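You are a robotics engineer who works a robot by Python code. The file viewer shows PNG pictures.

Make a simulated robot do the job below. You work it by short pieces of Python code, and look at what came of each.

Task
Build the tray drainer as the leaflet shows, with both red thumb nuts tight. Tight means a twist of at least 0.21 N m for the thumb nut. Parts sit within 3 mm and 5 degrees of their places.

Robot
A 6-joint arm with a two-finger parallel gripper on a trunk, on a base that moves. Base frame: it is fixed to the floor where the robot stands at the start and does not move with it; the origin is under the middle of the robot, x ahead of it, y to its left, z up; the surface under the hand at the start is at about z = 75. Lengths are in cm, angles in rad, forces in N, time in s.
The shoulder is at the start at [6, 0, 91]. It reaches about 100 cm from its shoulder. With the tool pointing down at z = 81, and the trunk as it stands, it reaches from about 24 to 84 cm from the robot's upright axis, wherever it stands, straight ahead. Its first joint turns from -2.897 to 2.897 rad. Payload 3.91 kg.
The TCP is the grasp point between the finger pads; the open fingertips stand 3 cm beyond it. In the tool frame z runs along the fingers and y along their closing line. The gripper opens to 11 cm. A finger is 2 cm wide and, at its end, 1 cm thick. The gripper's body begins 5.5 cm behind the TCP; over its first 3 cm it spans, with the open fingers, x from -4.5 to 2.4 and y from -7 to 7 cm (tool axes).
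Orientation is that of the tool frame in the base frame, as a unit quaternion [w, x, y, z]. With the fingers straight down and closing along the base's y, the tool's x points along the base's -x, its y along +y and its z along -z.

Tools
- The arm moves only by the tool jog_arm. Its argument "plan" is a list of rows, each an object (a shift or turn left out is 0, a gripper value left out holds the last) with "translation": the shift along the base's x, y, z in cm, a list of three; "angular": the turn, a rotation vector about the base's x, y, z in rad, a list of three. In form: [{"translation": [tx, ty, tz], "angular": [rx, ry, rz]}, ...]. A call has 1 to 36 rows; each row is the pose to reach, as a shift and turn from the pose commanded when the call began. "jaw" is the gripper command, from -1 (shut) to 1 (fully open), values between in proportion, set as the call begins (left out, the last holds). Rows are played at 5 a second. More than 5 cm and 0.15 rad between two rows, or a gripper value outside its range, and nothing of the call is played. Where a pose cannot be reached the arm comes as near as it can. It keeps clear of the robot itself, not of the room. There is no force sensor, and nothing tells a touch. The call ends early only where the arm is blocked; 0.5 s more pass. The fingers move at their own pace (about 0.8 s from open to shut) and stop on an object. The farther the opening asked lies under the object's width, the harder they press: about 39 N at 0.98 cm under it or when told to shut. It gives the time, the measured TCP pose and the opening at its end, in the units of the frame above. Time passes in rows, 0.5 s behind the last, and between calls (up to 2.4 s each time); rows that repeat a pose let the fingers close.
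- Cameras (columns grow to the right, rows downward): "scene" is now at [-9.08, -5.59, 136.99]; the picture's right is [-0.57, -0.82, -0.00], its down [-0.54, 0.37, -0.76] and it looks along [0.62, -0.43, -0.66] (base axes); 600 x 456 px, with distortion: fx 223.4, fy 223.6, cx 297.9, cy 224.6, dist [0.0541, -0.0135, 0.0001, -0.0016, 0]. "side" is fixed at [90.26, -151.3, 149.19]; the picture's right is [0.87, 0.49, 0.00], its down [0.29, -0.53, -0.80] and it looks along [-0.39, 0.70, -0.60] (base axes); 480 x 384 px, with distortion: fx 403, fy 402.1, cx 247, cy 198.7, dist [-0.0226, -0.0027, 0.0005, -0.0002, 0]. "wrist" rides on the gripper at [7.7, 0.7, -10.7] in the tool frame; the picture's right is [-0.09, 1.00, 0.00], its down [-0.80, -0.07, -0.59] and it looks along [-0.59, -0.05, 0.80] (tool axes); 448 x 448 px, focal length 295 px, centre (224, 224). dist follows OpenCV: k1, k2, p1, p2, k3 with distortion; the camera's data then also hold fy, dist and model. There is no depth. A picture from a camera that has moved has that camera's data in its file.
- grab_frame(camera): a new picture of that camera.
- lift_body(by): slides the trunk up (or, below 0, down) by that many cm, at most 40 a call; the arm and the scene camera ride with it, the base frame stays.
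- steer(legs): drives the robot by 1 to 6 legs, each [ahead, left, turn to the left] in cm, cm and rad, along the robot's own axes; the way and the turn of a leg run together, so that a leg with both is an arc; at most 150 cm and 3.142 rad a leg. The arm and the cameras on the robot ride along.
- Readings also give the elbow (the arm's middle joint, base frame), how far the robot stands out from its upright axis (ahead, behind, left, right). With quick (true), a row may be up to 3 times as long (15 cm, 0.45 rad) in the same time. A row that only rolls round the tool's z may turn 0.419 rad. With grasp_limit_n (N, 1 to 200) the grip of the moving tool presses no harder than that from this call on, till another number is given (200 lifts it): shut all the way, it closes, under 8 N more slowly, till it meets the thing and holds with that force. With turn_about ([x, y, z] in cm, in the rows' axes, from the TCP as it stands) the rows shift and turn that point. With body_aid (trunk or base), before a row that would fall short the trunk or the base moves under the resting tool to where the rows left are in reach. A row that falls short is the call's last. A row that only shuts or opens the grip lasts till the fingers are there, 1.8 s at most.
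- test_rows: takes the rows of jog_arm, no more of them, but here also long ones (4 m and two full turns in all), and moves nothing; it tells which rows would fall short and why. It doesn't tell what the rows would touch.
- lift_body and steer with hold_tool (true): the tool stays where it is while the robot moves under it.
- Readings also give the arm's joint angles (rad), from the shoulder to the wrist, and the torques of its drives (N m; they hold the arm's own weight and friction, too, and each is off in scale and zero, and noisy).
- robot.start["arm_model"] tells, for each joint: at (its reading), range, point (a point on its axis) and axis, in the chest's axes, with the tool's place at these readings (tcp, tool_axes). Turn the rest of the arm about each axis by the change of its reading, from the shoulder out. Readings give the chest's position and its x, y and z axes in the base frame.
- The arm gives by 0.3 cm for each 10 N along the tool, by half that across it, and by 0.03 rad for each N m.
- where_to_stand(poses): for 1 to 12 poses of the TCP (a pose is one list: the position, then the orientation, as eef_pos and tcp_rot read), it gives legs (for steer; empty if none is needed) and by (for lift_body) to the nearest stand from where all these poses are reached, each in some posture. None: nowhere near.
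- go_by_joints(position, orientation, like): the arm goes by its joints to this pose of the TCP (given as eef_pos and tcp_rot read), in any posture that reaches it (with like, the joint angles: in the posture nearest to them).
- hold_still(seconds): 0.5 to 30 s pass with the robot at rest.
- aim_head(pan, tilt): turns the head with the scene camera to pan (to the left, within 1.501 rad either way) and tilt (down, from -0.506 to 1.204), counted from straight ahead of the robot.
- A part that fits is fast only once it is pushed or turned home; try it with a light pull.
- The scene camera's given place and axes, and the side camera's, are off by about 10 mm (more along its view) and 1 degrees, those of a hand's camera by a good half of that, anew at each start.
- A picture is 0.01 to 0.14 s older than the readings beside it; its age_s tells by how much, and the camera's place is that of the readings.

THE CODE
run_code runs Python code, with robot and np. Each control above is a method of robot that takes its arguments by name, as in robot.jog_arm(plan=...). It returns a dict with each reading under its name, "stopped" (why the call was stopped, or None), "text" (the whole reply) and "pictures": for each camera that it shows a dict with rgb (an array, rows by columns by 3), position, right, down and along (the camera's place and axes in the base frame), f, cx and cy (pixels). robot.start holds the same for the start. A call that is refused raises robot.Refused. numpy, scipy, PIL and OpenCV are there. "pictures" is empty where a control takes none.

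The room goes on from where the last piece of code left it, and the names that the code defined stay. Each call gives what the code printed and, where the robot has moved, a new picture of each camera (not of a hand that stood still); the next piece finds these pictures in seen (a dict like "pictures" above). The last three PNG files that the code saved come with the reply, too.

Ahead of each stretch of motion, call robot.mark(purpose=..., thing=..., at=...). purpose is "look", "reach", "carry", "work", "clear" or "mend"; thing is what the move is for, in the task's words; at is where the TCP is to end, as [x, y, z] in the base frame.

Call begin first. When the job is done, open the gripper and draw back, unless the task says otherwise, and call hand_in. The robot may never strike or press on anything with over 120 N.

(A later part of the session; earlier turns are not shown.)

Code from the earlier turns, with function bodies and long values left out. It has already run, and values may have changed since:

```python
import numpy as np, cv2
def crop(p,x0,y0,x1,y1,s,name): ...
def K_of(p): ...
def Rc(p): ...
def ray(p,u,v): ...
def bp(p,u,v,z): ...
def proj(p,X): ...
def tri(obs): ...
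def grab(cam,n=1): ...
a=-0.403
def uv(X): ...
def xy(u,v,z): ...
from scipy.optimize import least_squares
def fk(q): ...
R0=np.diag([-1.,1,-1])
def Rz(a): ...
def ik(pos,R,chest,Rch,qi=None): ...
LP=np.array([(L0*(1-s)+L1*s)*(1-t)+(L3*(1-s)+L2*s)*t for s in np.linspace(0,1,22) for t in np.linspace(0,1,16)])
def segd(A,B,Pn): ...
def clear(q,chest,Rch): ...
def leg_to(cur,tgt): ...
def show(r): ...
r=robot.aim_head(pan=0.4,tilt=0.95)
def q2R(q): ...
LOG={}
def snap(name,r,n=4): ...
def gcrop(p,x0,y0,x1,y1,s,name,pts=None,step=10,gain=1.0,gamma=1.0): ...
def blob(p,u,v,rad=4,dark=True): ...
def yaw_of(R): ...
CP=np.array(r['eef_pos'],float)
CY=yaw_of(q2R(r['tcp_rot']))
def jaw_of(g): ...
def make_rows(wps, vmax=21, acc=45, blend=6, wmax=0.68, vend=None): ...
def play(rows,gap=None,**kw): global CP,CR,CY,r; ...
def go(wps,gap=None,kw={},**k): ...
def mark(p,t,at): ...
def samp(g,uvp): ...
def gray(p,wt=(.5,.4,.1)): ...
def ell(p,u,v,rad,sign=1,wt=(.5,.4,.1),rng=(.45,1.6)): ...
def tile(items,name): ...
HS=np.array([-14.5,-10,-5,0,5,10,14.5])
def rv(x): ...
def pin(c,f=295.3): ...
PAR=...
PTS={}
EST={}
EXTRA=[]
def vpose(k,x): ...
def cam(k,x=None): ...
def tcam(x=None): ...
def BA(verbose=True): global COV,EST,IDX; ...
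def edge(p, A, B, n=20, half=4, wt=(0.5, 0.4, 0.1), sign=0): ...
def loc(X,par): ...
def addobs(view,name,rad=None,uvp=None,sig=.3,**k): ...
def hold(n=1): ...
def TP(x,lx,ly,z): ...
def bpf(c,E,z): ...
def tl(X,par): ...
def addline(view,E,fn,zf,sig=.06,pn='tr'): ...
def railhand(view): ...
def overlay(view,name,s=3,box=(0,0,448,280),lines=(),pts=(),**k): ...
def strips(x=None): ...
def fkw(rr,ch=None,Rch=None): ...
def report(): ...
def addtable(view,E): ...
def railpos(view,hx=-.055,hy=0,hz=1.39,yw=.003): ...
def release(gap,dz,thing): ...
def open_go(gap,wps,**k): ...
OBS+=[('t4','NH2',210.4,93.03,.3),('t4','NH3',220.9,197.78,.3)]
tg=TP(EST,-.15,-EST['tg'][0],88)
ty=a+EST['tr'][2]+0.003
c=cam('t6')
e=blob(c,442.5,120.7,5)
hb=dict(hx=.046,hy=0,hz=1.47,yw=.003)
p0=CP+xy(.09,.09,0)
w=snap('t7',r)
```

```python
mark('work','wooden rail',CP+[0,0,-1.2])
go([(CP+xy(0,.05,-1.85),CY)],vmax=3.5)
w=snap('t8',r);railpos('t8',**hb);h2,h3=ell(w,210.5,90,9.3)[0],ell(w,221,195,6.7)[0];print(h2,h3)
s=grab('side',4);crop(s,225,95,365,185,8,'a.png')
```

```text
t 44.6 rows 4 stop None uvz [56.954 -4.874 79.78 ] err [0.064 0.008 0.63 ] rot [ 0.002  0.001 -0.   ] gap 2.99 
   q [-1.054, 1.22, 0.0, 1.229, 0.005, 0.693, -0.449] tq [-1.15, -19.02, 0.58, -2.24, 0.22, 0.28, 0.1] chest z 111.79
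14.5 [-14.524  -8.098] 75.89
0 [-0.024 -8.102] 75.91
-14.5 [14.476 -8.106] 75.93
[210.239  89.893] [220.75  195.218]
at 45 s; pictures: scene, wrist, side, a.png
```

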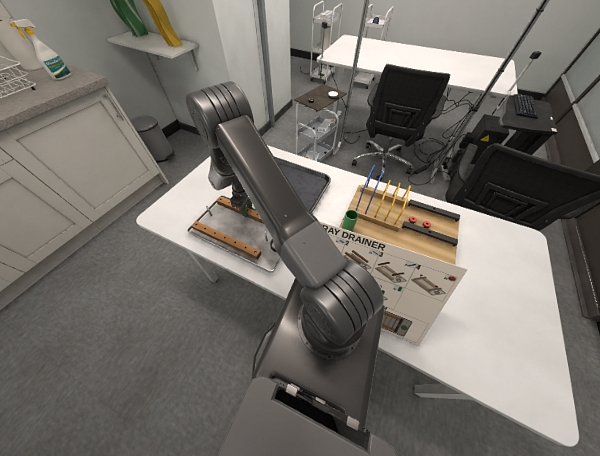

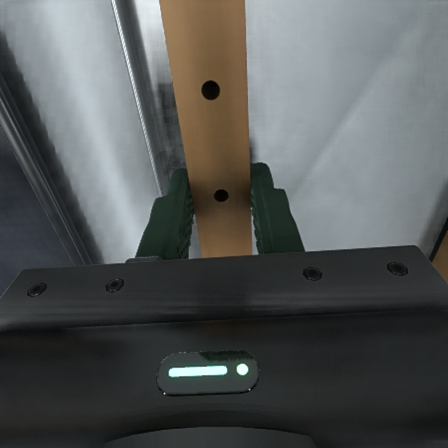

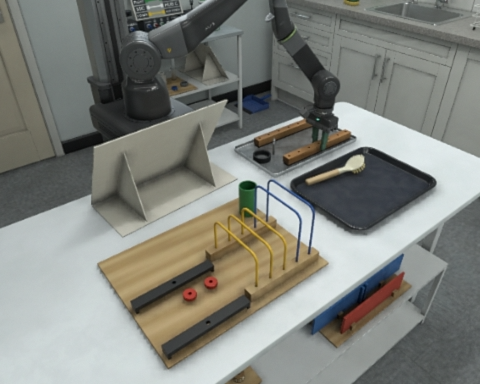

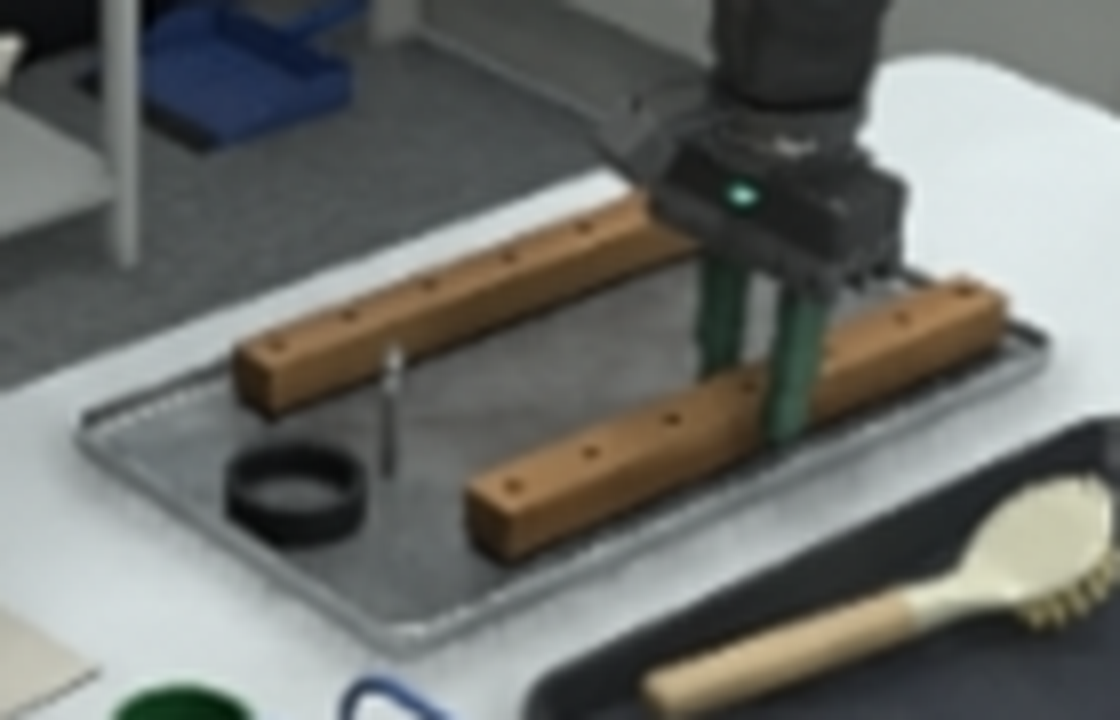

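```python
OBS+=[('t8','FH2',*h2,.3),('t8','FH3',*h3,.3)]
BA(['c','t','r'])
cs=cam('stand');c=cam('hovA');cb=cam('grB')
gcrop(cs,190,145,300,225,11,'a.png',step=5,gamma=.7)
tile([(cb,0,60,130,275,4,dict(gamma=.6)),(c,0,60,40,200,6,dict(gamma=.6))],'b.png')
X,e=tri([(cs,269.7,177.8),(c,7.7,177.5)]);print('nut2',uv(X),e)
print('nut1',uv(bp(cs,245.7,177.8,X[2])))
for z in (78.0,78.2):
  print(z,'bar1',[uv(bp(cs,u,v,z))[:2] for u,v in [(194.3,155.3),(195,166),(287.2,154),(286.5,164.8),(240.7,160.5)]])
  print(z,'bar2',[uv(bp(cs,u,v,z))[:2] for u,v in [(198.5,207.5),(199,217),(281,207),(280.5,216),(239.5,212)]])
```

```text
cost 35.6 n 118
ct [  7.815   0.762 -11.447] +- [0.051 0.033 0.089]
cr [-0.0044  0.0059 -0.0048] +- [0.002 0.002 0.002]
tr [48.875 -4.9    1.569] +- [0.03  0.057 0.003]
tz [75.359 75.978 77.903 81.474] +- [0.097 0.094 0.107 0.119]
tg [ 7.981 14.504 15.923  1.249] +- [0.023 0.028 0.053 0.016]
te [17.426  0.001 74.928] +- [0.088 0.003 0.134]
ro [-0.002 -0.008  0.001 -0.004 -0.017  0.   ] +- [0.028 0.027 0.002 0.028 0.029 0.002]
rz [78.393] +- [0.095]
nut2 [ 86.519 -71.628  77.588] [np.float64(0.07354511439766132), np.float64(0.07354511439766435)]
nut1 [ 86.505 -77.298  77.588]
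78.0 bar1 [array([ 80.62 , -88.879]), array([ 83.189, -88.893]), array([ 80.521, -68.402]), array([ 83.106, -68.248]), array([ 81.958, -78.608])]
78.0 bar2 [array([ 94.414, -88.761]), array([ 97.307, -88.803]), array([ 94.492, -68.257]), array([ 97.229, -68.088]), array([ 95.882, -78.538])]
78.2 bar1 [array([ 80.533, -88.858]), array([ 83.094, -88.872]), array([ 80.434, -68.448]), array([ 83.01 , -68.295]), array([ 81.866, -78.62 ])]
78.2 bar2 [array([ 94.282, -88.74 ]), array([ 97.166, -88.783]), array([ 94.359, -68.304]), array([ 97.088, -68.135]), array([ 95.745, -78.551])]
at 45 s; pictures: a.png, b.png
```

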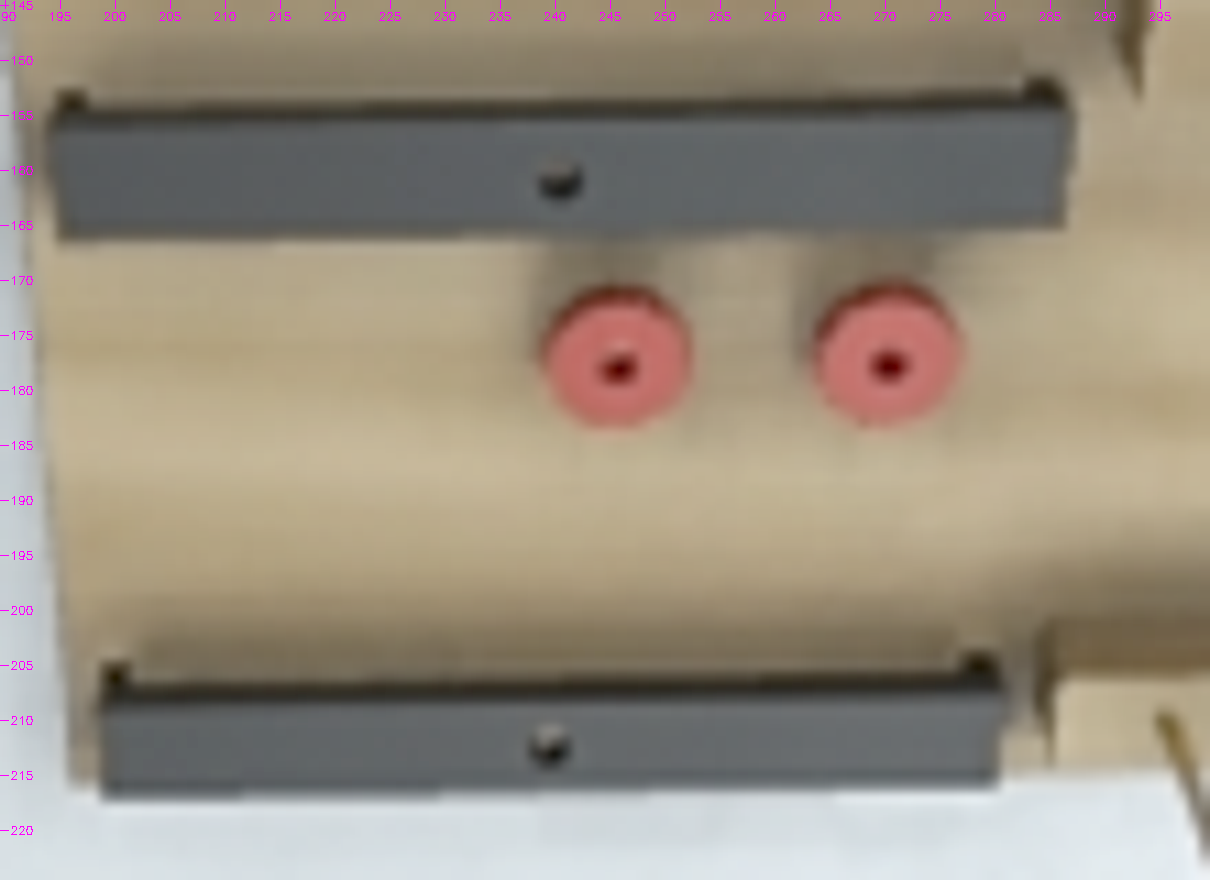

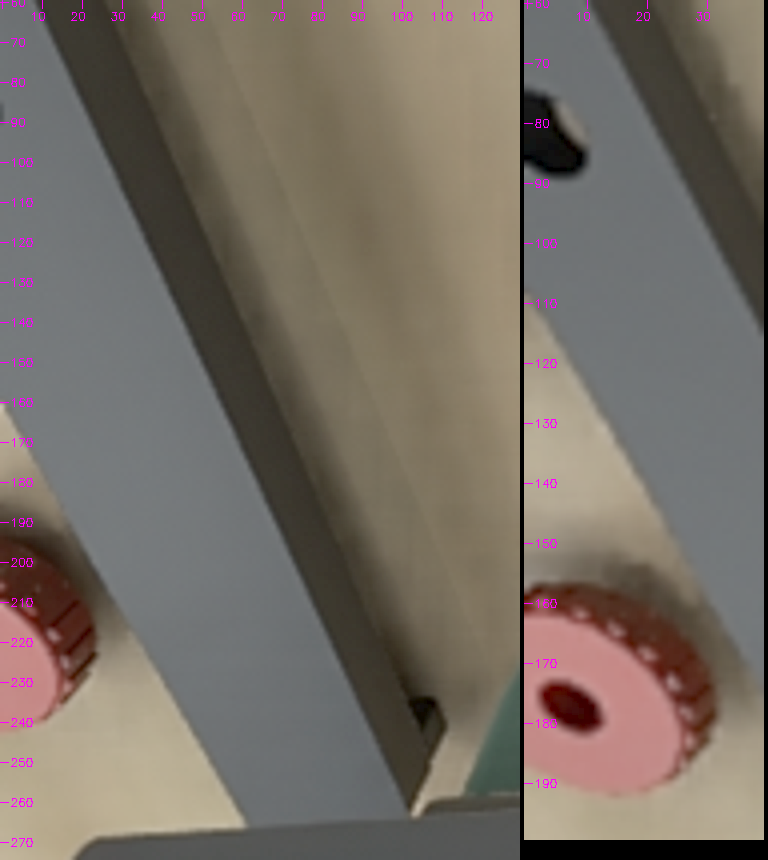

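```python
release(4.4,.55,'wooden rail')
g1=xy(81.88,-74.55,79.5);y1=a+np.pi/2+.003
mark('reach','cross bar',g1)
open_go(3.9,[(CP+[0,0,14],CY),(xy(68,-38,101),y1),(g1+xy(0,-.5,21),y1),(g1+[0,0,4],y1),(g1,y1,8)],blend=[8,12,9,2])
w=snap('gr1',r);gcrop(w,0,0,448,280,3,'a.png',gamma=.7,step=20)
```

```text
t 45.1 rows 1 stop None uvz [56.954 -4.874 79.78 ] err [0.064 0.008 0.08 ] rot [ 0.002  0.001 -0.   ] gap 2.99 
   q [-1.054, 1.216, 0.0, 1.232, 0.007, 0.693, -0.449] tq [1.18, -28.14, 0.56, -4.04, -0.53, 0.66, 0.04] chest z 111.77
t 52.9 rows 30 stop None uvz [ 81.911 -74.505  79.68 ] err [0.031 0.045 0.18 ] rot [ 0.003  0.002 -0.001] gap 3.88 
   q [0.311, 1.232, 0.0, 1.196, -0.002, 0.717, -1.808] tq [0.71, -28.74, 0.56, -4.17, -0.65, 0.32, 0.1] chest z 111.82
at 53 s; pictures: scene, wrist, side, a.png
```

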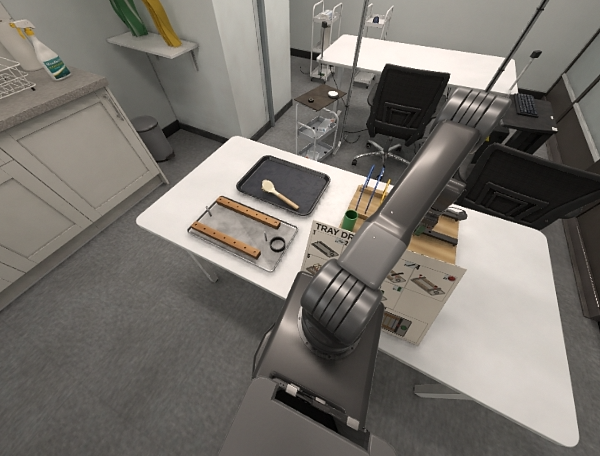

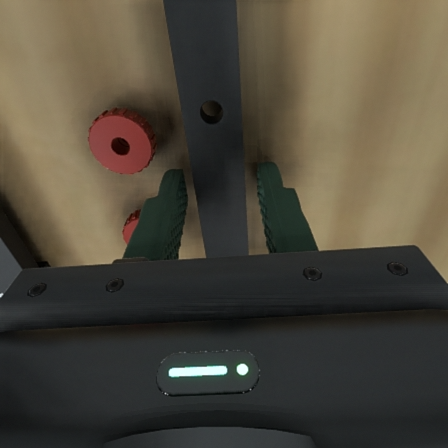

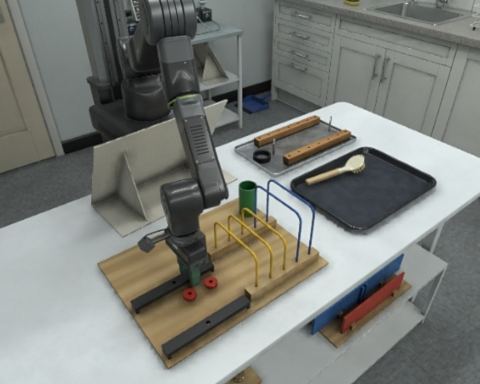

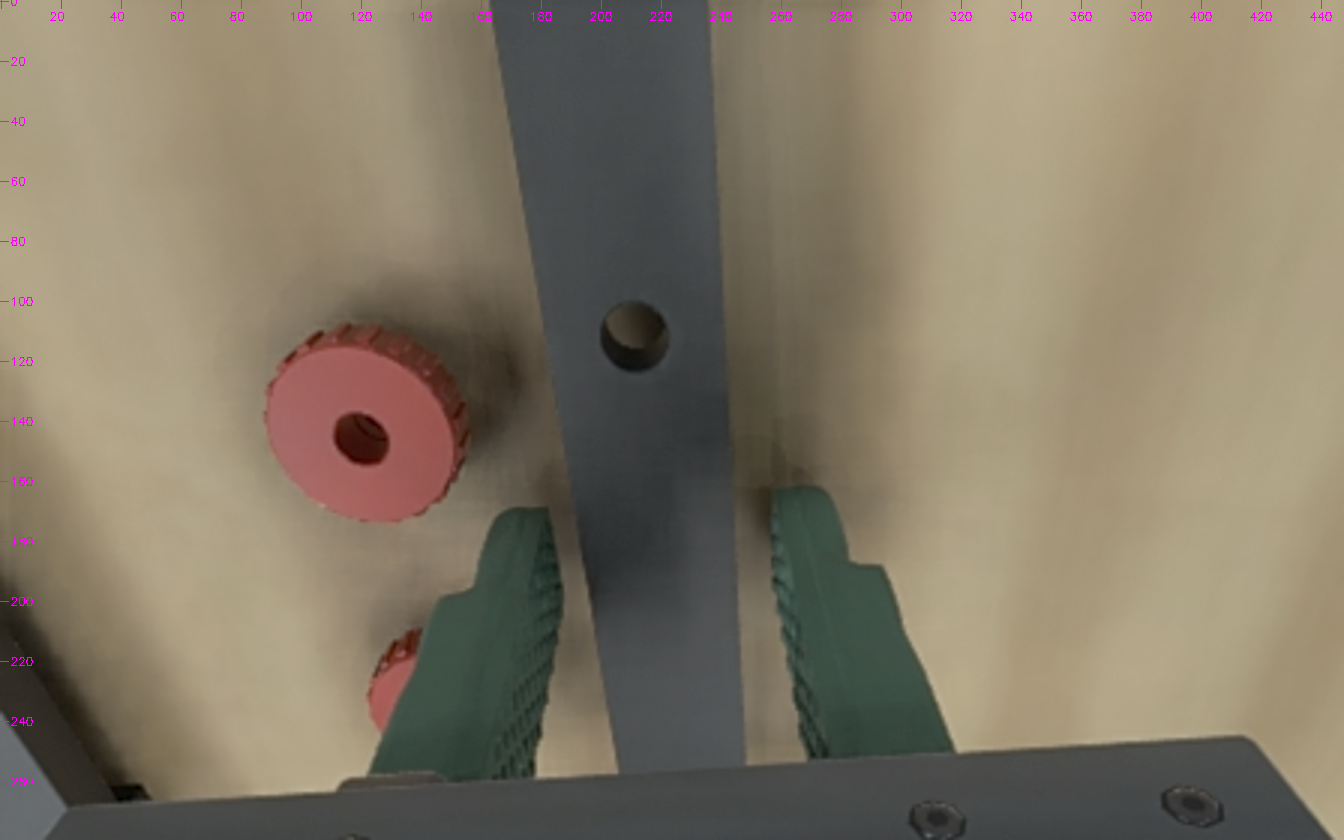

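```python
PAR['b1']=(np.array([81.9,-78.6,78.]),np.ones(3));PTS['b1']=lambda x:xy(*x['b1'])
PAR['n1']=(np.array([86.5,-77.3,77.6]),np.ones(3));PTS['n1']=lambda x:xy(*x['n1'])
PAR['n2']=(np.array([86.5,-71.6]),np.ones(2));PTS['n2']=lambda x:xy(*x['n2'],x['n1'][2])
w=LOG['gr1'];e,ax=ell(w,211,111.5,11.5,rng=(.75,1.3));print(e,ax);OBS.append(('gr1','b1',*e,.3));OBS.append(('stand','b1',240.5,160.3,.4))
e,ax=ell(w,120.3,145.7,9,wt=(1,0,0),rng=(.7,1.3));print(e,ax);OBS.append(('gr1','n1',*e,.3));OBS+=[('stand','n1',245.7,177.5,.4),('stand','n2',270.2,177.2,.4),('hovA','n2',7.7,177.5,.5)]
BA(['c','b','n'])
c=cam('gr1');zb=EST['b1'][2]
L=bpf(c,edge(c,(164,3),(205.5,252),8,3),zb);R_=bpf(c,edge(c,(236,3),(248,250),8,3),zb);print(np.array([uv(x)[:2] for x in L]).T,np.array([uv(x)[:2] for x in R_]).T)
mark('carry','cross bar',TP(EST,-14.5,-4.1,81.1))
play(hold(1),gap=0);w=snap('cl1',r);gcrop(w,185,85,240,140,14,'a.png',gamma=.6,step=5)
def chk(rows,pts):
    m=1e9
    for w_ in rows:
        Rr=Rz(w_[3])@R0
        for p in pts: m=min(m,np.linalg.norm(LP-(w_[:3]+Rr@np.array(p,float)),axis=1).min())
    return round(m,1)
BODY=[(10.5,2,-11),(10.5,-1,-11),(2.4,7,-5.5),(2.4,-7,-5.5),(-4.5,7,-5.5),(-4.5,-7,-5.5),(0,0,3)]
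y0=a+EST['tr'][2]-np.pi/2+.002
tg=TP(EST,-14.5,-4.1,85)
rows=make_rows([(CP+[0,0,21.5],CY-.1),(xy(69,-40,101),a+.9),(tg+[0,0,9],y0),(tg,y0,10)],blend=[8,12,6]);print(len(rows),chk(rows,BODY+[(14.4,0,3),(10,0,3)]))
```

```text
[210.93  111.638] [12.238 11.348]
[119.928 145.912] [10.069  8.097]
cost 36.2 n 130
ct [  7.818   0.76  -11.445] +- [0.051 0.032 0.088]
cr [-0.0046  0.006  -0.0049] +- [0.002 0.002 0.002]
b1 [ 81.957 -78.627  77.958] +- [0.064 0.085 0.256]
n1 [ 86.459 -77.314  77.621] +- [0.115 0.1   0.244]
n2 [ 86.439 -71.583] +- [0.184 0.114]
[[ 83.26   83.265  83.257  83.253  83.239  83.233  83.226  83.211]
 [-82.512 -81.428 -80.204 -78.808 -77.202 -75.334 -73.135 -70.509]] [[ 80.665  80.661  80.648  80.638  80.65   80.638  80.613  80.595]
 [-82.304 -81.23  -80.016 -78.634 -77.047 -75.203 -73.037 -70.455]]
t 53.6 rows 1 stop None uvz [ 81.874 -74.52   79.7  ] err [-0.006  0.03   0.2  ] rot [ 0.007  0.004 -0.001] gap 2.5 
   q [0.311, 1.232, 0.0, 1.196, 0.0, 0.719, -1.808] tq [0.92, -28.16, 0.62, -4.29, -0.68, 0.4, 0.14] chest z 111.82
26 3.0
at 54 s; pictures: scene, wrist, side, a.png
```

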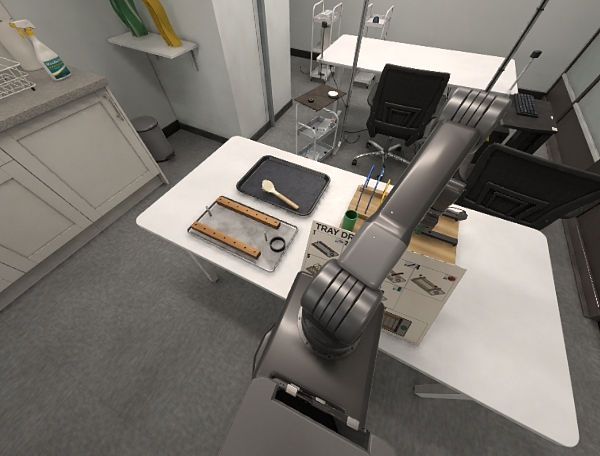

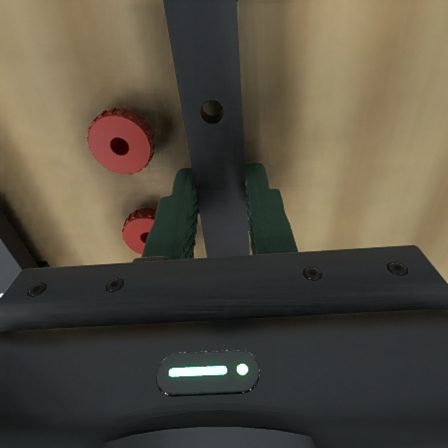

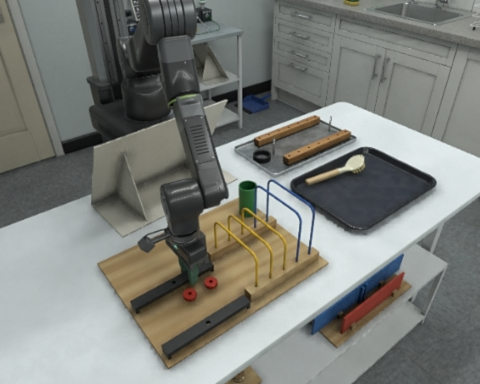

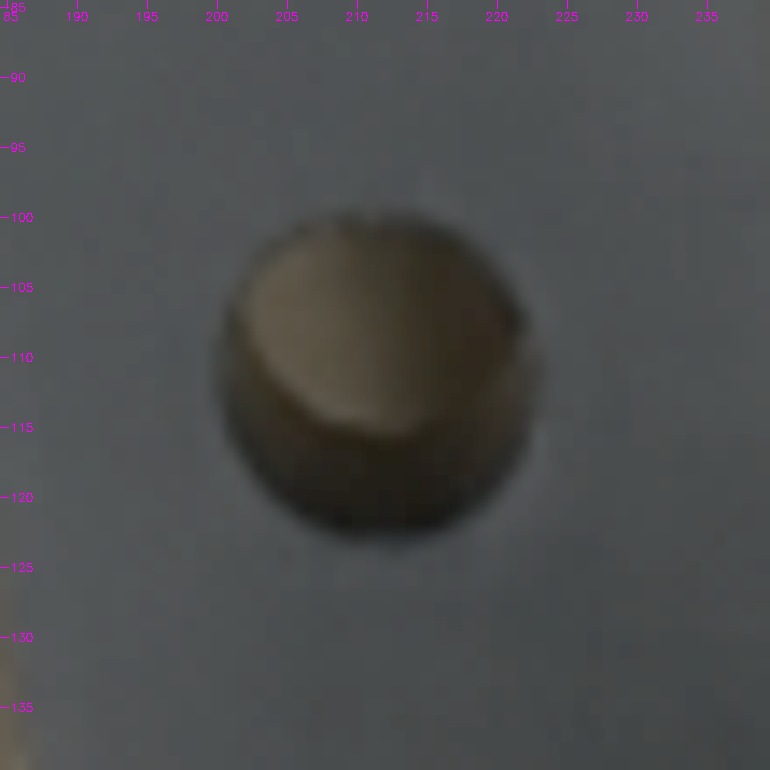

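```python
def barhand(view,u0=211.5,v0=111.5):
    p=LOG[view];tc=tcam();e,ax=ell(p,u0,v0,11.5,rng=(.8,1.25))
    EL=edge(p,(164.5,3),(190,160),8,3);ER=edge(p,(237,3),(244.5,155),8,3)
    def wd(z):
        L=bpf(tc,EL,z);R_=bpf(tc,ER,z);return np.polyfit(L[:,0],L[:,1],1),np.polyfit(R_[:,0],R_[:,1],1)
    z=least_squares(lambda z:np.polyval(wd(z[0])[1]-wd(z[0])[0],4)-2.6,[1.7]).x[0];H=bpf(tc,[e],z)[0];print(view,e,ax,H,wd(z));return H
H1=barhand('cl1')
tg=TP(EST,-14.5,-H1[0],85)
rows=make_rows([(CP+[0,0,21.5],CY-.05),(xy(73,-35,101),a+1.0),(tg+[0,0,11],y0+.1),(tg,y0,10)],blend=[8,14,7]);print(len(rows),chk(rows,BODY+[(14.4,0,3),(10,0,3)]))
if chk(rows,BODY+[(14.4,0,3),(10,0,3)])>6:
    play(rows);w=snap('u1',r);overlay('u1','a.png',pts=[PTS['FH%d'%i](EST) for i in range(7)]+[PTS['stR'](EST)],gamma=.8);gcrop(w,185,85,240,140,14,'b.png',gamma=.6,step=5)
```

```text
cl1 [211.323 111.304] [12.303 11.457] [ 4.128 -0.046  1.735] (array([-0.008, -1.294]), array([-0.006,  1.299]))
27 5.4
at 54 s; pictures: none, as the robot has not moved
```

```python
rows=make_rows([(CP+[0,0,21.5],CY-.1),(xy(73,-27,101),a+.75),(tg+[0,0,11],y0+.05),(tg,y0,10)],blend=[8,14,7]);print(len(rows),chk(rows,BODY+[(14.4,0,3),(10,0,3)]))
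if chk(rows,BODY+[(14.4,0,3),(10,0,3)])>6:
    play(rows);w=snap('u1',r);overlay('u1','a.png',pts=[PTS['FH%d'%i](EST) for i in range(7)]+[PTS['stR'](EST)],gamma=.8);gcrop(w,185,85,240,140,14,'b.png',gamma=.6,step=5)
```

```text
28 9.0
t 60.1 rows 28 stop None uvz [ 52.986 -19.383  85.11 ] err [0.008 0.025 0.11 ] rot [-0.002  0.002 -0.002] gap 2.52 
   q [-0.997, 0.963, 0.0, 1.733, 0.005, 0.445, 1.068] tq [1.08, -23.05, 0.6, -2.06, -0.38, 0.34, 0.04] chest z 111.85
at 60 s; pictures: scene, wrist, side, a.png, b.png
```

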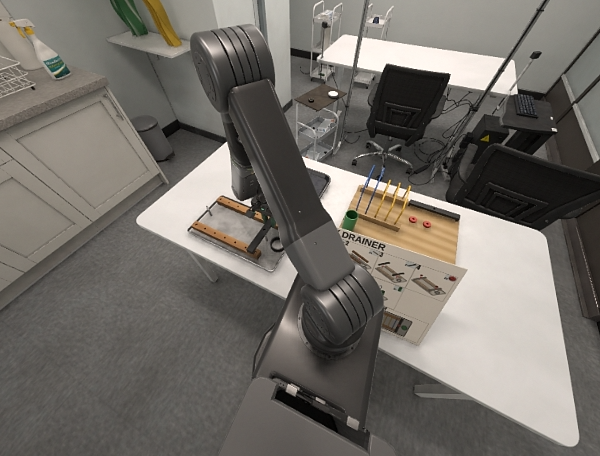

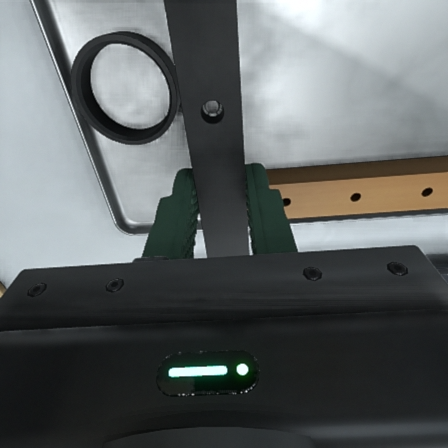

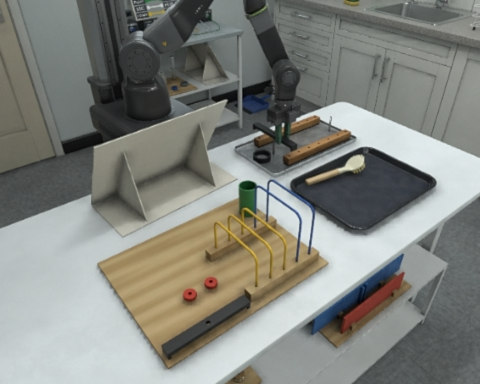

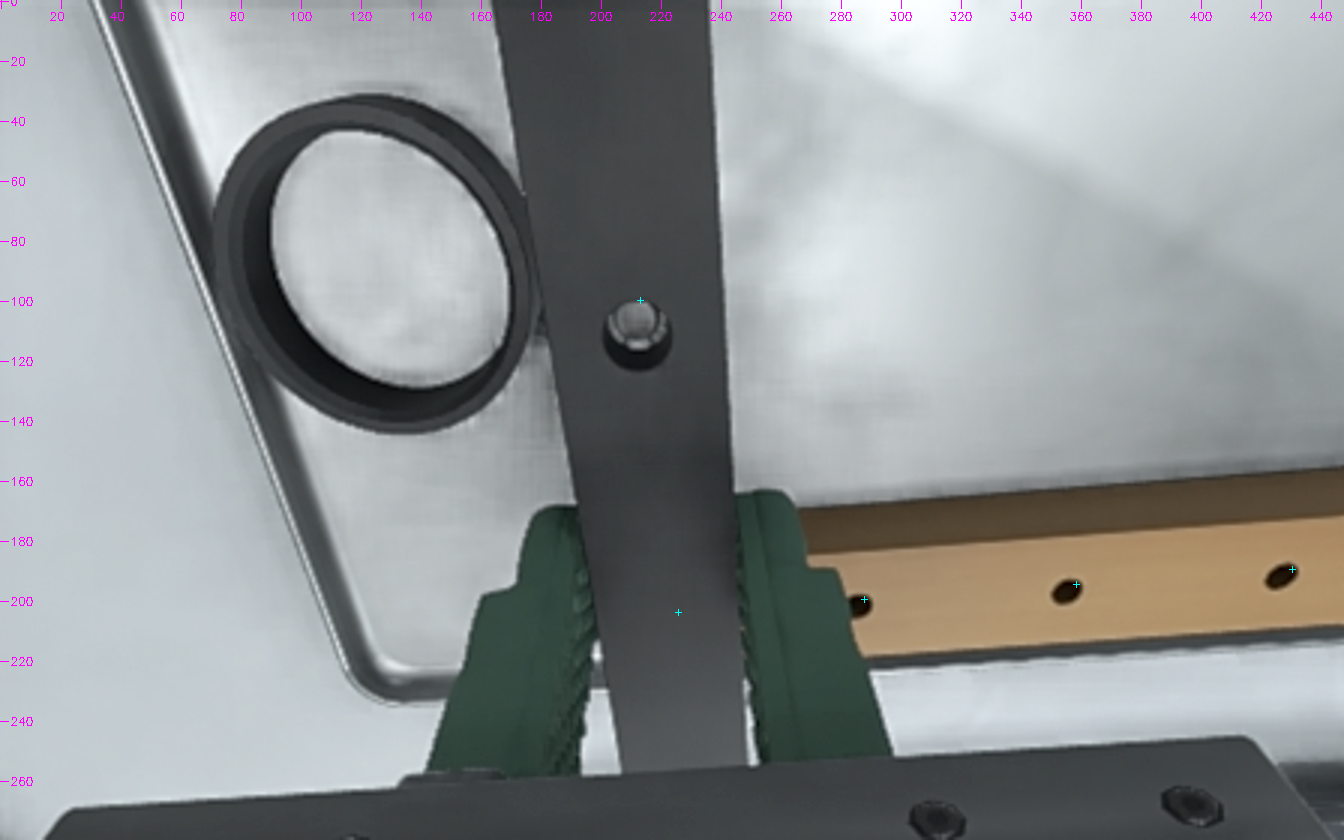

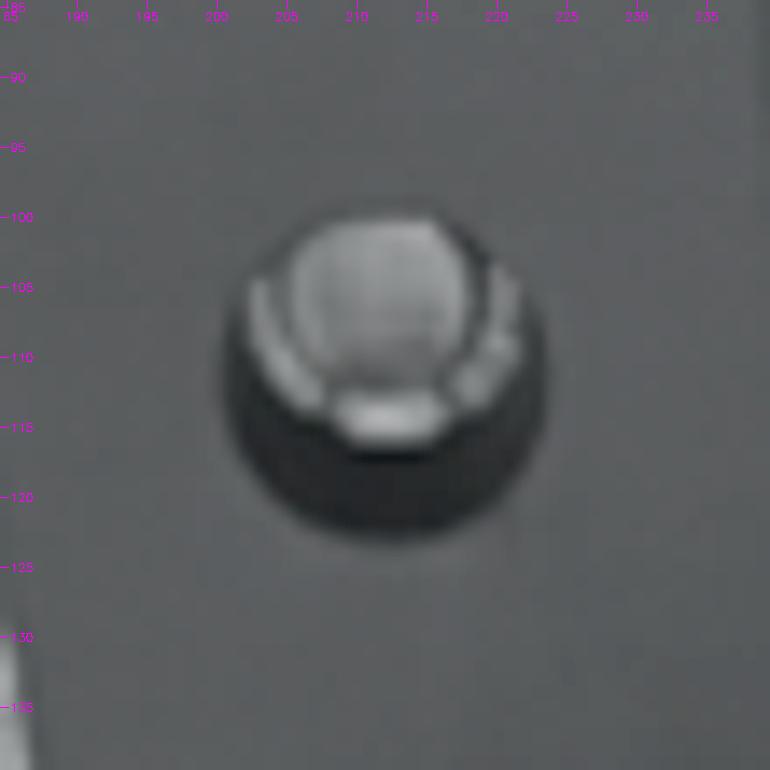

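```python
w=LOG['u1']
addobs('u1','FH2',.36,uvp=(355.5,196.7));addobs('u1','FH3',.36,uvp=(427,191.5))
OBS.append(('u1','stR',211.6,105.0,.6))
BA(['c','t','r','v:'])
H1=barhand('u1',212,111.3)
def holepos(view,H,dz=1.2,stud='stR'):
    t,R=vpose(view,EST);X=t+R@(np.array(H)+[0,0,dz]);d=uv(X-PTS[stud](EST));print('hole bottom - stud top (u,v,z)',d,'yaw err',round(yaw_of(R)-(a+EST['tr'][2]-np.pi/2),4));return d
holepos('u1',H1)
```

```text
u1 FH2 [355.254 196.789] pred [358.191 194.387] ax [0.388 0.272]
u1 FH3 [426.698 191.675] pred [430.361 189.314] ax [0.421 0.254]
cost 46.0 n 136
ct [  7.89    0.763 -11.55 ] +- [0.045 0.031 0.08 ]
cr [-0.0052  0.0063 -0.0061] +- [0.001 0.002 0.002]
tr [48.901 -4.974  1.57 ] +- [0.028 0.045 0.002]
tz [75.452 76.067 77.999 81.62 ] +- [0.09  0.086 0.1   0.105]
tg [ 7.986 14.494 15.925  1.253] +- [0.022 0.026 0.053 0.016]
te [17.501  0.001 74.921] +- [0.084 0.003 0.134]
ro [ 0.004 -0.001  0.001 -0.024 -0.014  0.   ] +- [0.028 0.027 0.002 0.027 0.026 0.002]
rz [78.477] +- [0.085]
v:gr1 [-0.0114  0.0087 -0.0027  0.      0.     -0.    ] +- [0.052 0.053 0.058 0.001 0.001 0.001]
v:grA [ 0.013  -0.0061  0.0053 -0.     -0.      0.0001] +- [0.035 0.035 0.042 0.001 0.001 0.001]
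v:grB [ 0.0085 -0.0424 -0.0075 -0.     -0.      0.0003] +- [0.035 0.037 0.046 0.001 0.001 0.001]
v:hovA [-0.0048  0.0609 -0.0094  0.0002  0.0003  0.0002] +- [0.036 0.038 0.042 0.001 0.001 0.001]
v:stand [-0.0051 -0.0179  0.0136 -0.0004 -0.0001 -0.0006] +- [0.054 0.054 0.054 0.001 0.001 0.001]
v:start [-0.1608  0.0323 -0.0273 -0.0002  0.0001  0.0012] +- [0.067 0.072 0.05  0.001 0.001 0.002]
v:t1 [-0.0093 -0.0238  0.0021 -0.0003  0.0007  0.001 ] +- [0.045 0.046 0.055 0.001 0.001 0.001]
v:t4 [-0.0675 -0.0236 -0.0988 -0.0001  0.0001  0.    ] +- [0.041 0.042 0.053 0.001 0.002 0.001]
v:t6 [ 0.054   0.0123  0.0155  0.0002 -0.0002 -0.0006] +- [0.043 0.047 0.05  0.001 0.001 0.001]
v:t8 [-0.0359  0.0153  0.004   0.      0.     -0.    ] +- [0.04  0.039 0.045 0.001 0.001 0.001]
v:u1 [-0.0828  0.0851  0.0313  0.0007 -0.0002  0.0004] +- [0.045 0.051 0.048 0.001 0.001 0.001]
u1 [212.002 110.886] [12.694 11.808] [ 4.168 -0.023  1.769] (array([-0.008, -1.297]), array([-0.005,  1.292]))
hole bottom - stud top (u,v,z) [-0.193  0.108  0.559] yaw err -0.0008
at 60 s; pictures: none, as the robot has not moved
```

```python
def stud_off(view,px,H,dz=1.2,stud='stR'):
    t,R=vpose(view,EST);zs=(t[2]-PTS[stud](EST)[2]);S=bpf(tcam(),[px],zs)[0];d=uv(R@(S-np.array(H)-[0,0,dz]));print('stud in tool',S,'shift needed',d);return d
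d=stud_off('u1',(211.6,105),H1)
p0=CP+xy(d[0]*.9,d[1],0)
go([(p0+[0,0,-.25],CY),(p0+[0,0,-1.3],CY,2.5)],vmax=4,blend=.2)
w=snap('u2',r);gcrop(w,185,85,240,140,14,'b.png',gamma=.6,step=5)
```

```text
stud in tool [ 3.959 -0.117  3.522] shift needed [ 0.208 -0.095 -0.553]
t 61.1 rows 3 stop None uvz [ 53.138 -19.459  83.85 ] err [-0.028  0.043  0.15 ] rot [-0.001  0.004 -0.002] gap 2.52 
   q [-0.988, 0.998, 0.0, 1.724, 0.005, 0.419, 1.061] tq [1.16, -22.95, 0.55, -1.9, -0.45, 0.39, 0.06] chest z 111.85
at 61 s; pictures: scene, wrist, side, b.png
```

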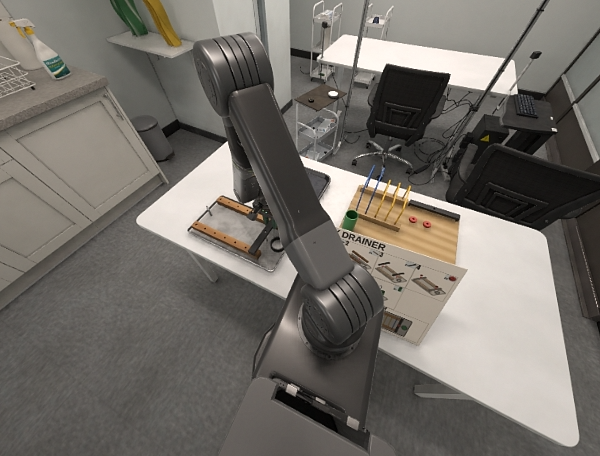

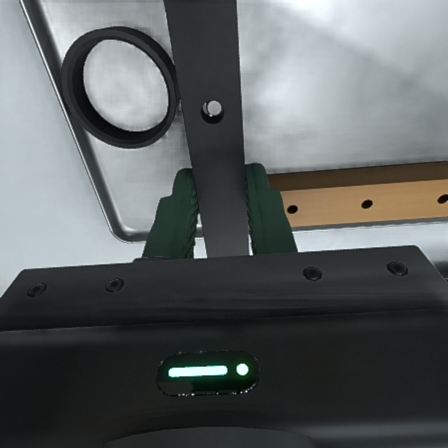

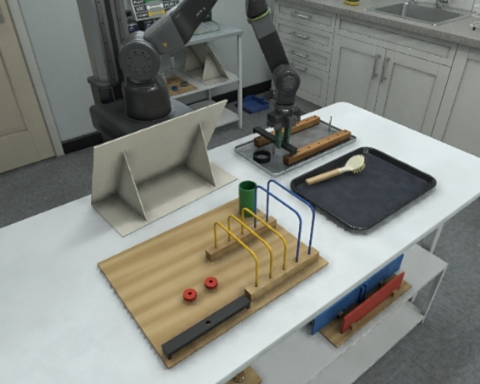

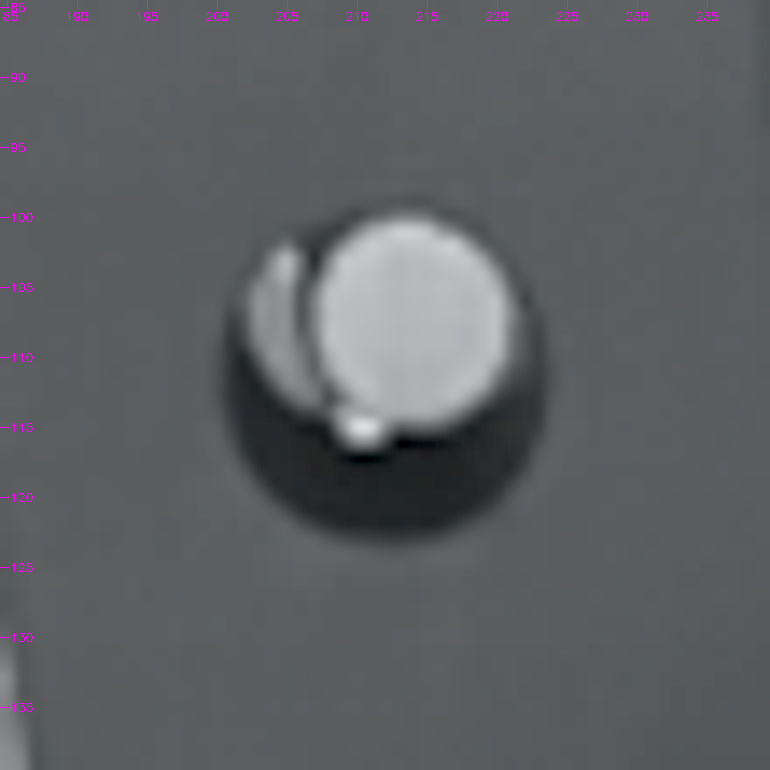

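```python
OBS.append(('u2','stR',213.8,107.3,.3));addobs('u2','FH1',.36,uvp=(292.5,209));addobs('u2','FH2',.36,uvp=(367,204))
p0=CP+xy(0,.05,0)
go([(np.r_[p0[:2],80.9],CY)],vmax=3.5)
w=snap('u3',r);gcrop(w,185,85,240,140,14,'b.png',gamma=.6,step=5)
s=grab('side',4);crop(s,225,95,365,185,8,'a.png')
```

```text
u2 FH1 [291.931 209.026] pred [290.716 208.544] ax [0.373 0.287]
u2 FH2 [366.527 203.83 ] pred [364.849 203.474] ax [0.396 0.271]
t 62.6 rows 5 stop None uvz [ 53.161 -19.308  81.35 ] err [-0.005  0.144  0.45 ] rot [ 0.     0.002 -0.002] gap 2.52 
   q [-0.99, 1.059, 0.0, 1.709, 0.007, 0.374, 1.059] tq [1.05, -20.43, 0.59, -1.45, -0.11, 0.12, -0.02] chest z 111.87
at 63 s; pictures: scene, wrist, side, b.png, a.png
```

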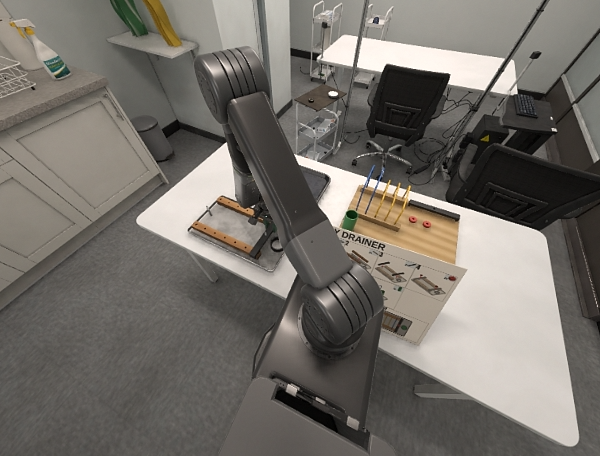

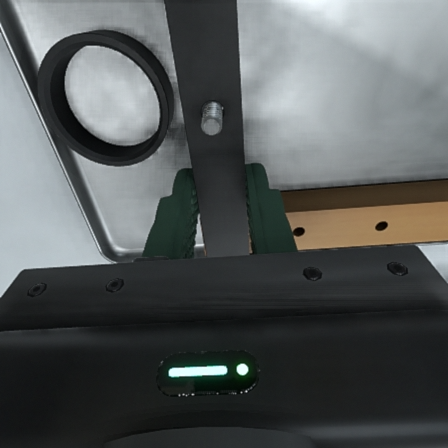

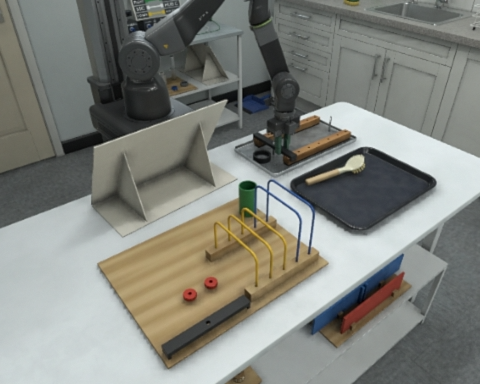

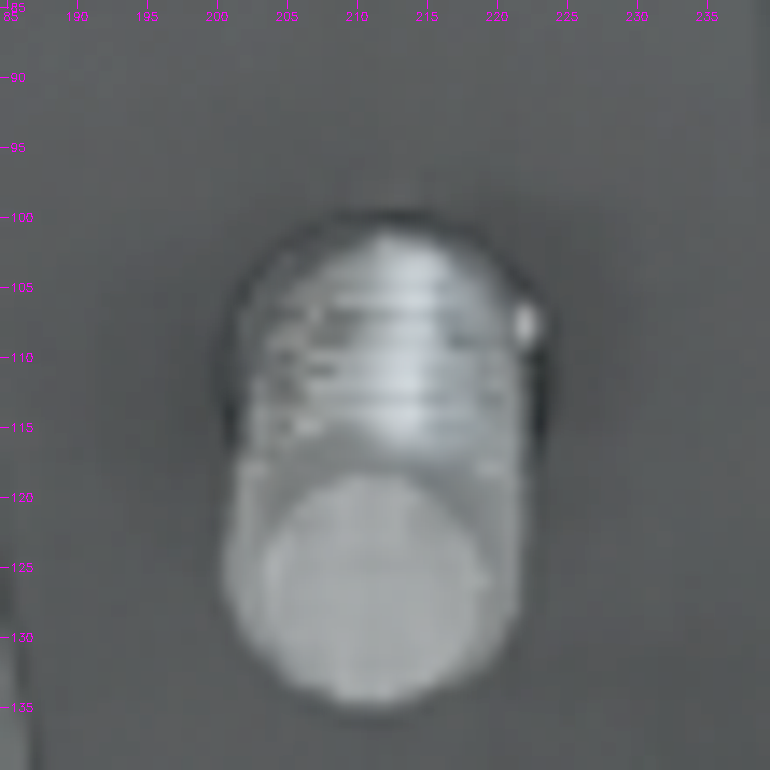

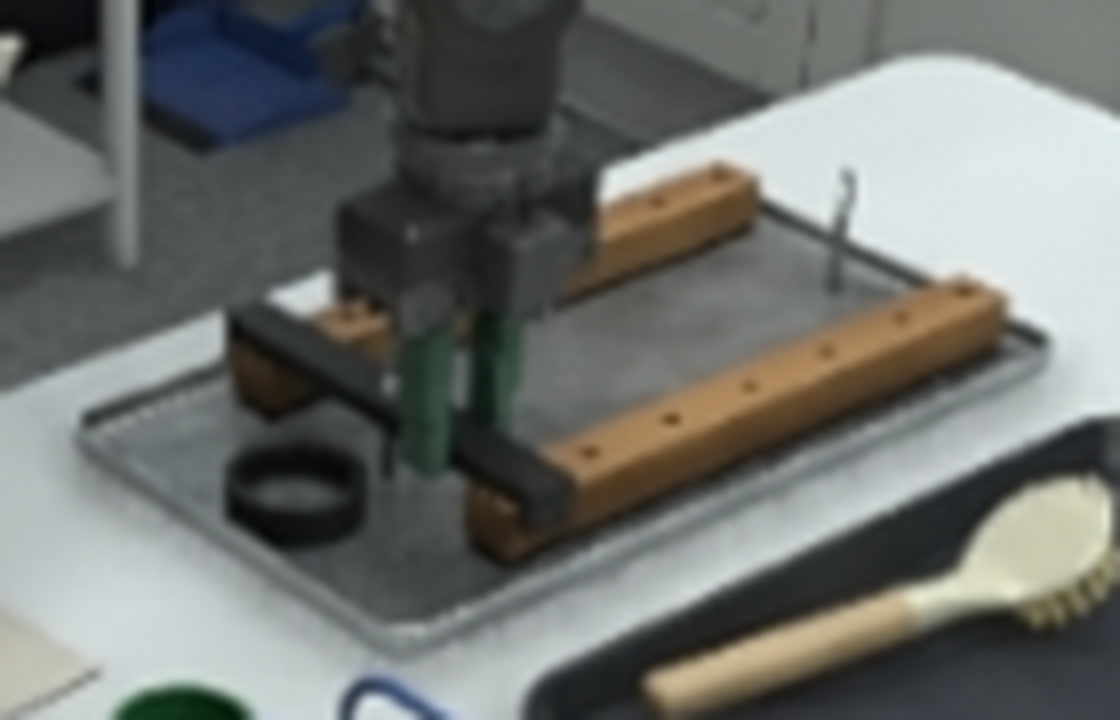

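```python
OBS.append(('u3','stR',211.2,126.3,.4));addobs('u3','FH1',.36,uvp=(299,231.5));addobs('u3','FH2',.36,uvp=(381,226))
BA(['c','t','r','v:u','b','n'])
cs=cam('stand');zb=EST['b1'][2]
b2=uv(bp(cs,239.5,212,zb));print(b2,[uv(bp(cs,u,v,zb))[:2] for u,v in [(198.6,208.3),(198.8,217.2),(281,207),(280.5,216)]])
c=cam('gr1');print(np.array([uv(x) for x in bpf(c,edge(c,(2,239),(20,266),4,3),zb)]))
release(3.9,.35,'cross bar')
g2=xy(b2[0]-.03,b2[1]+4.1,79.5);y2=a+np.pi/2
mark('reach','cross bar',g2)
rows=make_rows([(CP+[0,0,14],CY+.1),(xy(72,-34,101),a+.8),(g2+xy(0,-.5,21),y2),(g2+[0,0,4],y2),(g2,y2,8)],blend=[8,12,9,2]);print(len(rows),chk(rows,BODY))
assert chk(rows,BODY)>6
play(np.vstack([hold(1),rows]),3.9)
w=snap('gr2',r);gcrop(w,0,0,448,280,3,'a.png',gamma=.7,step=20)
```

```text
u3 FH1 [298.529 231.28 ] pred [295.457 230.547] ax [0.36  0.276]
u3 FH2 [381.085 225.741] pred [377.802 225.107] ax [0.401 0.256]
cost 55.5 n 148
ct [  7.877   0.752 -11.512] +- [0.04  0.03  0.074]
cr [-0.0057  0.0067 -0.0068] +- [0.001 0.002 0.002]
tr [48.91  -4.931  1.572] +- [0.026 0.036 0.002]
tz [75.432 76.047 77.986 81.637] +- [0.085 0.08  0.095 0.093]
tg [ 7.983 14.491 15.925  1.254] +- [0.021 0.024 0.053 0.016]
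te [17.494  0.    74.907] +- [0.082 0.003 0.135]
ro [-0.001 -0.     0.    -0.019 -0.01  -0.   ] +- [0.028 0.027 0.002 0.024 0.024 0.002]
rz [78.459] +- [0.077]
b1 [ 81.974 -78.658  78.016] +- [0.064 0.081 0.251]
n1 [ 86.482 -77.332  77.677] +- [0.115 0.097 0.239]
n2 [ 86.46  -71.582] +- [0.184 0.111]
v:u1 [-0.0529  0.1366  0.0432  0.0009 -0.0001  0.0011] +- [0.037 0.04  0.044 0.002 0.001 0.001]
v:u2 [-0.0125 -0.0053 -0.0423 -0.0003  0.0001 -0.0005] +- [0.034 0.037 0.043 0.001 0.001 0.001]
v:u3 [-0.0954 -0.091  -0.0203 -0.0001 -0.0002 -0.0003] +- [0.036 0.037 0.04  0.001 0.001 0.001]
[ 95.977 -78.523  78.016] [array([ 94.769, -88.758]), array([ 97.494, -88.861]), array([ 94.557, -68.227]), array([ 97.302, -68.052])]
[[ 94.795 -72.493  78.016]
 [ 94.788 -71.81   78.016]
 [ 94.787 -71.088  78.016]
 [ 94.778 -70.335  78.016]]
t 63.0 rows 1 stop None uvz [ 53.17  -19.304  81.36 ] err [0.004 0.148 0.11 ] rot [ 0.     0.002 -0.002] gap 2.52 
   q [-0.99, 1.058, 0.0, 1.71, 0.005, 0.374, 1.061] tq [0.75, -23.67, 0.54, -1.26, -0.39, 0.51, 0.09] chest z 111.84
28 11.1
t 70.5 rows 29 stop None uvz [ 95.914 -74.481  79.75 ] err [-0.033 -0.058  0.25 ] rot [-0.004  0.002 -0.003] gap 3.89 
   q [0.262, 1.464, 0.0, 0.586, -0.005, 1.089, -1.754] tq [0.58, -32.62, 0.44, -6.75, -0.9, 0.32, 0.1] chest z 111.81
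at 70 s; pictures: scene, wrist, side, a.png
```

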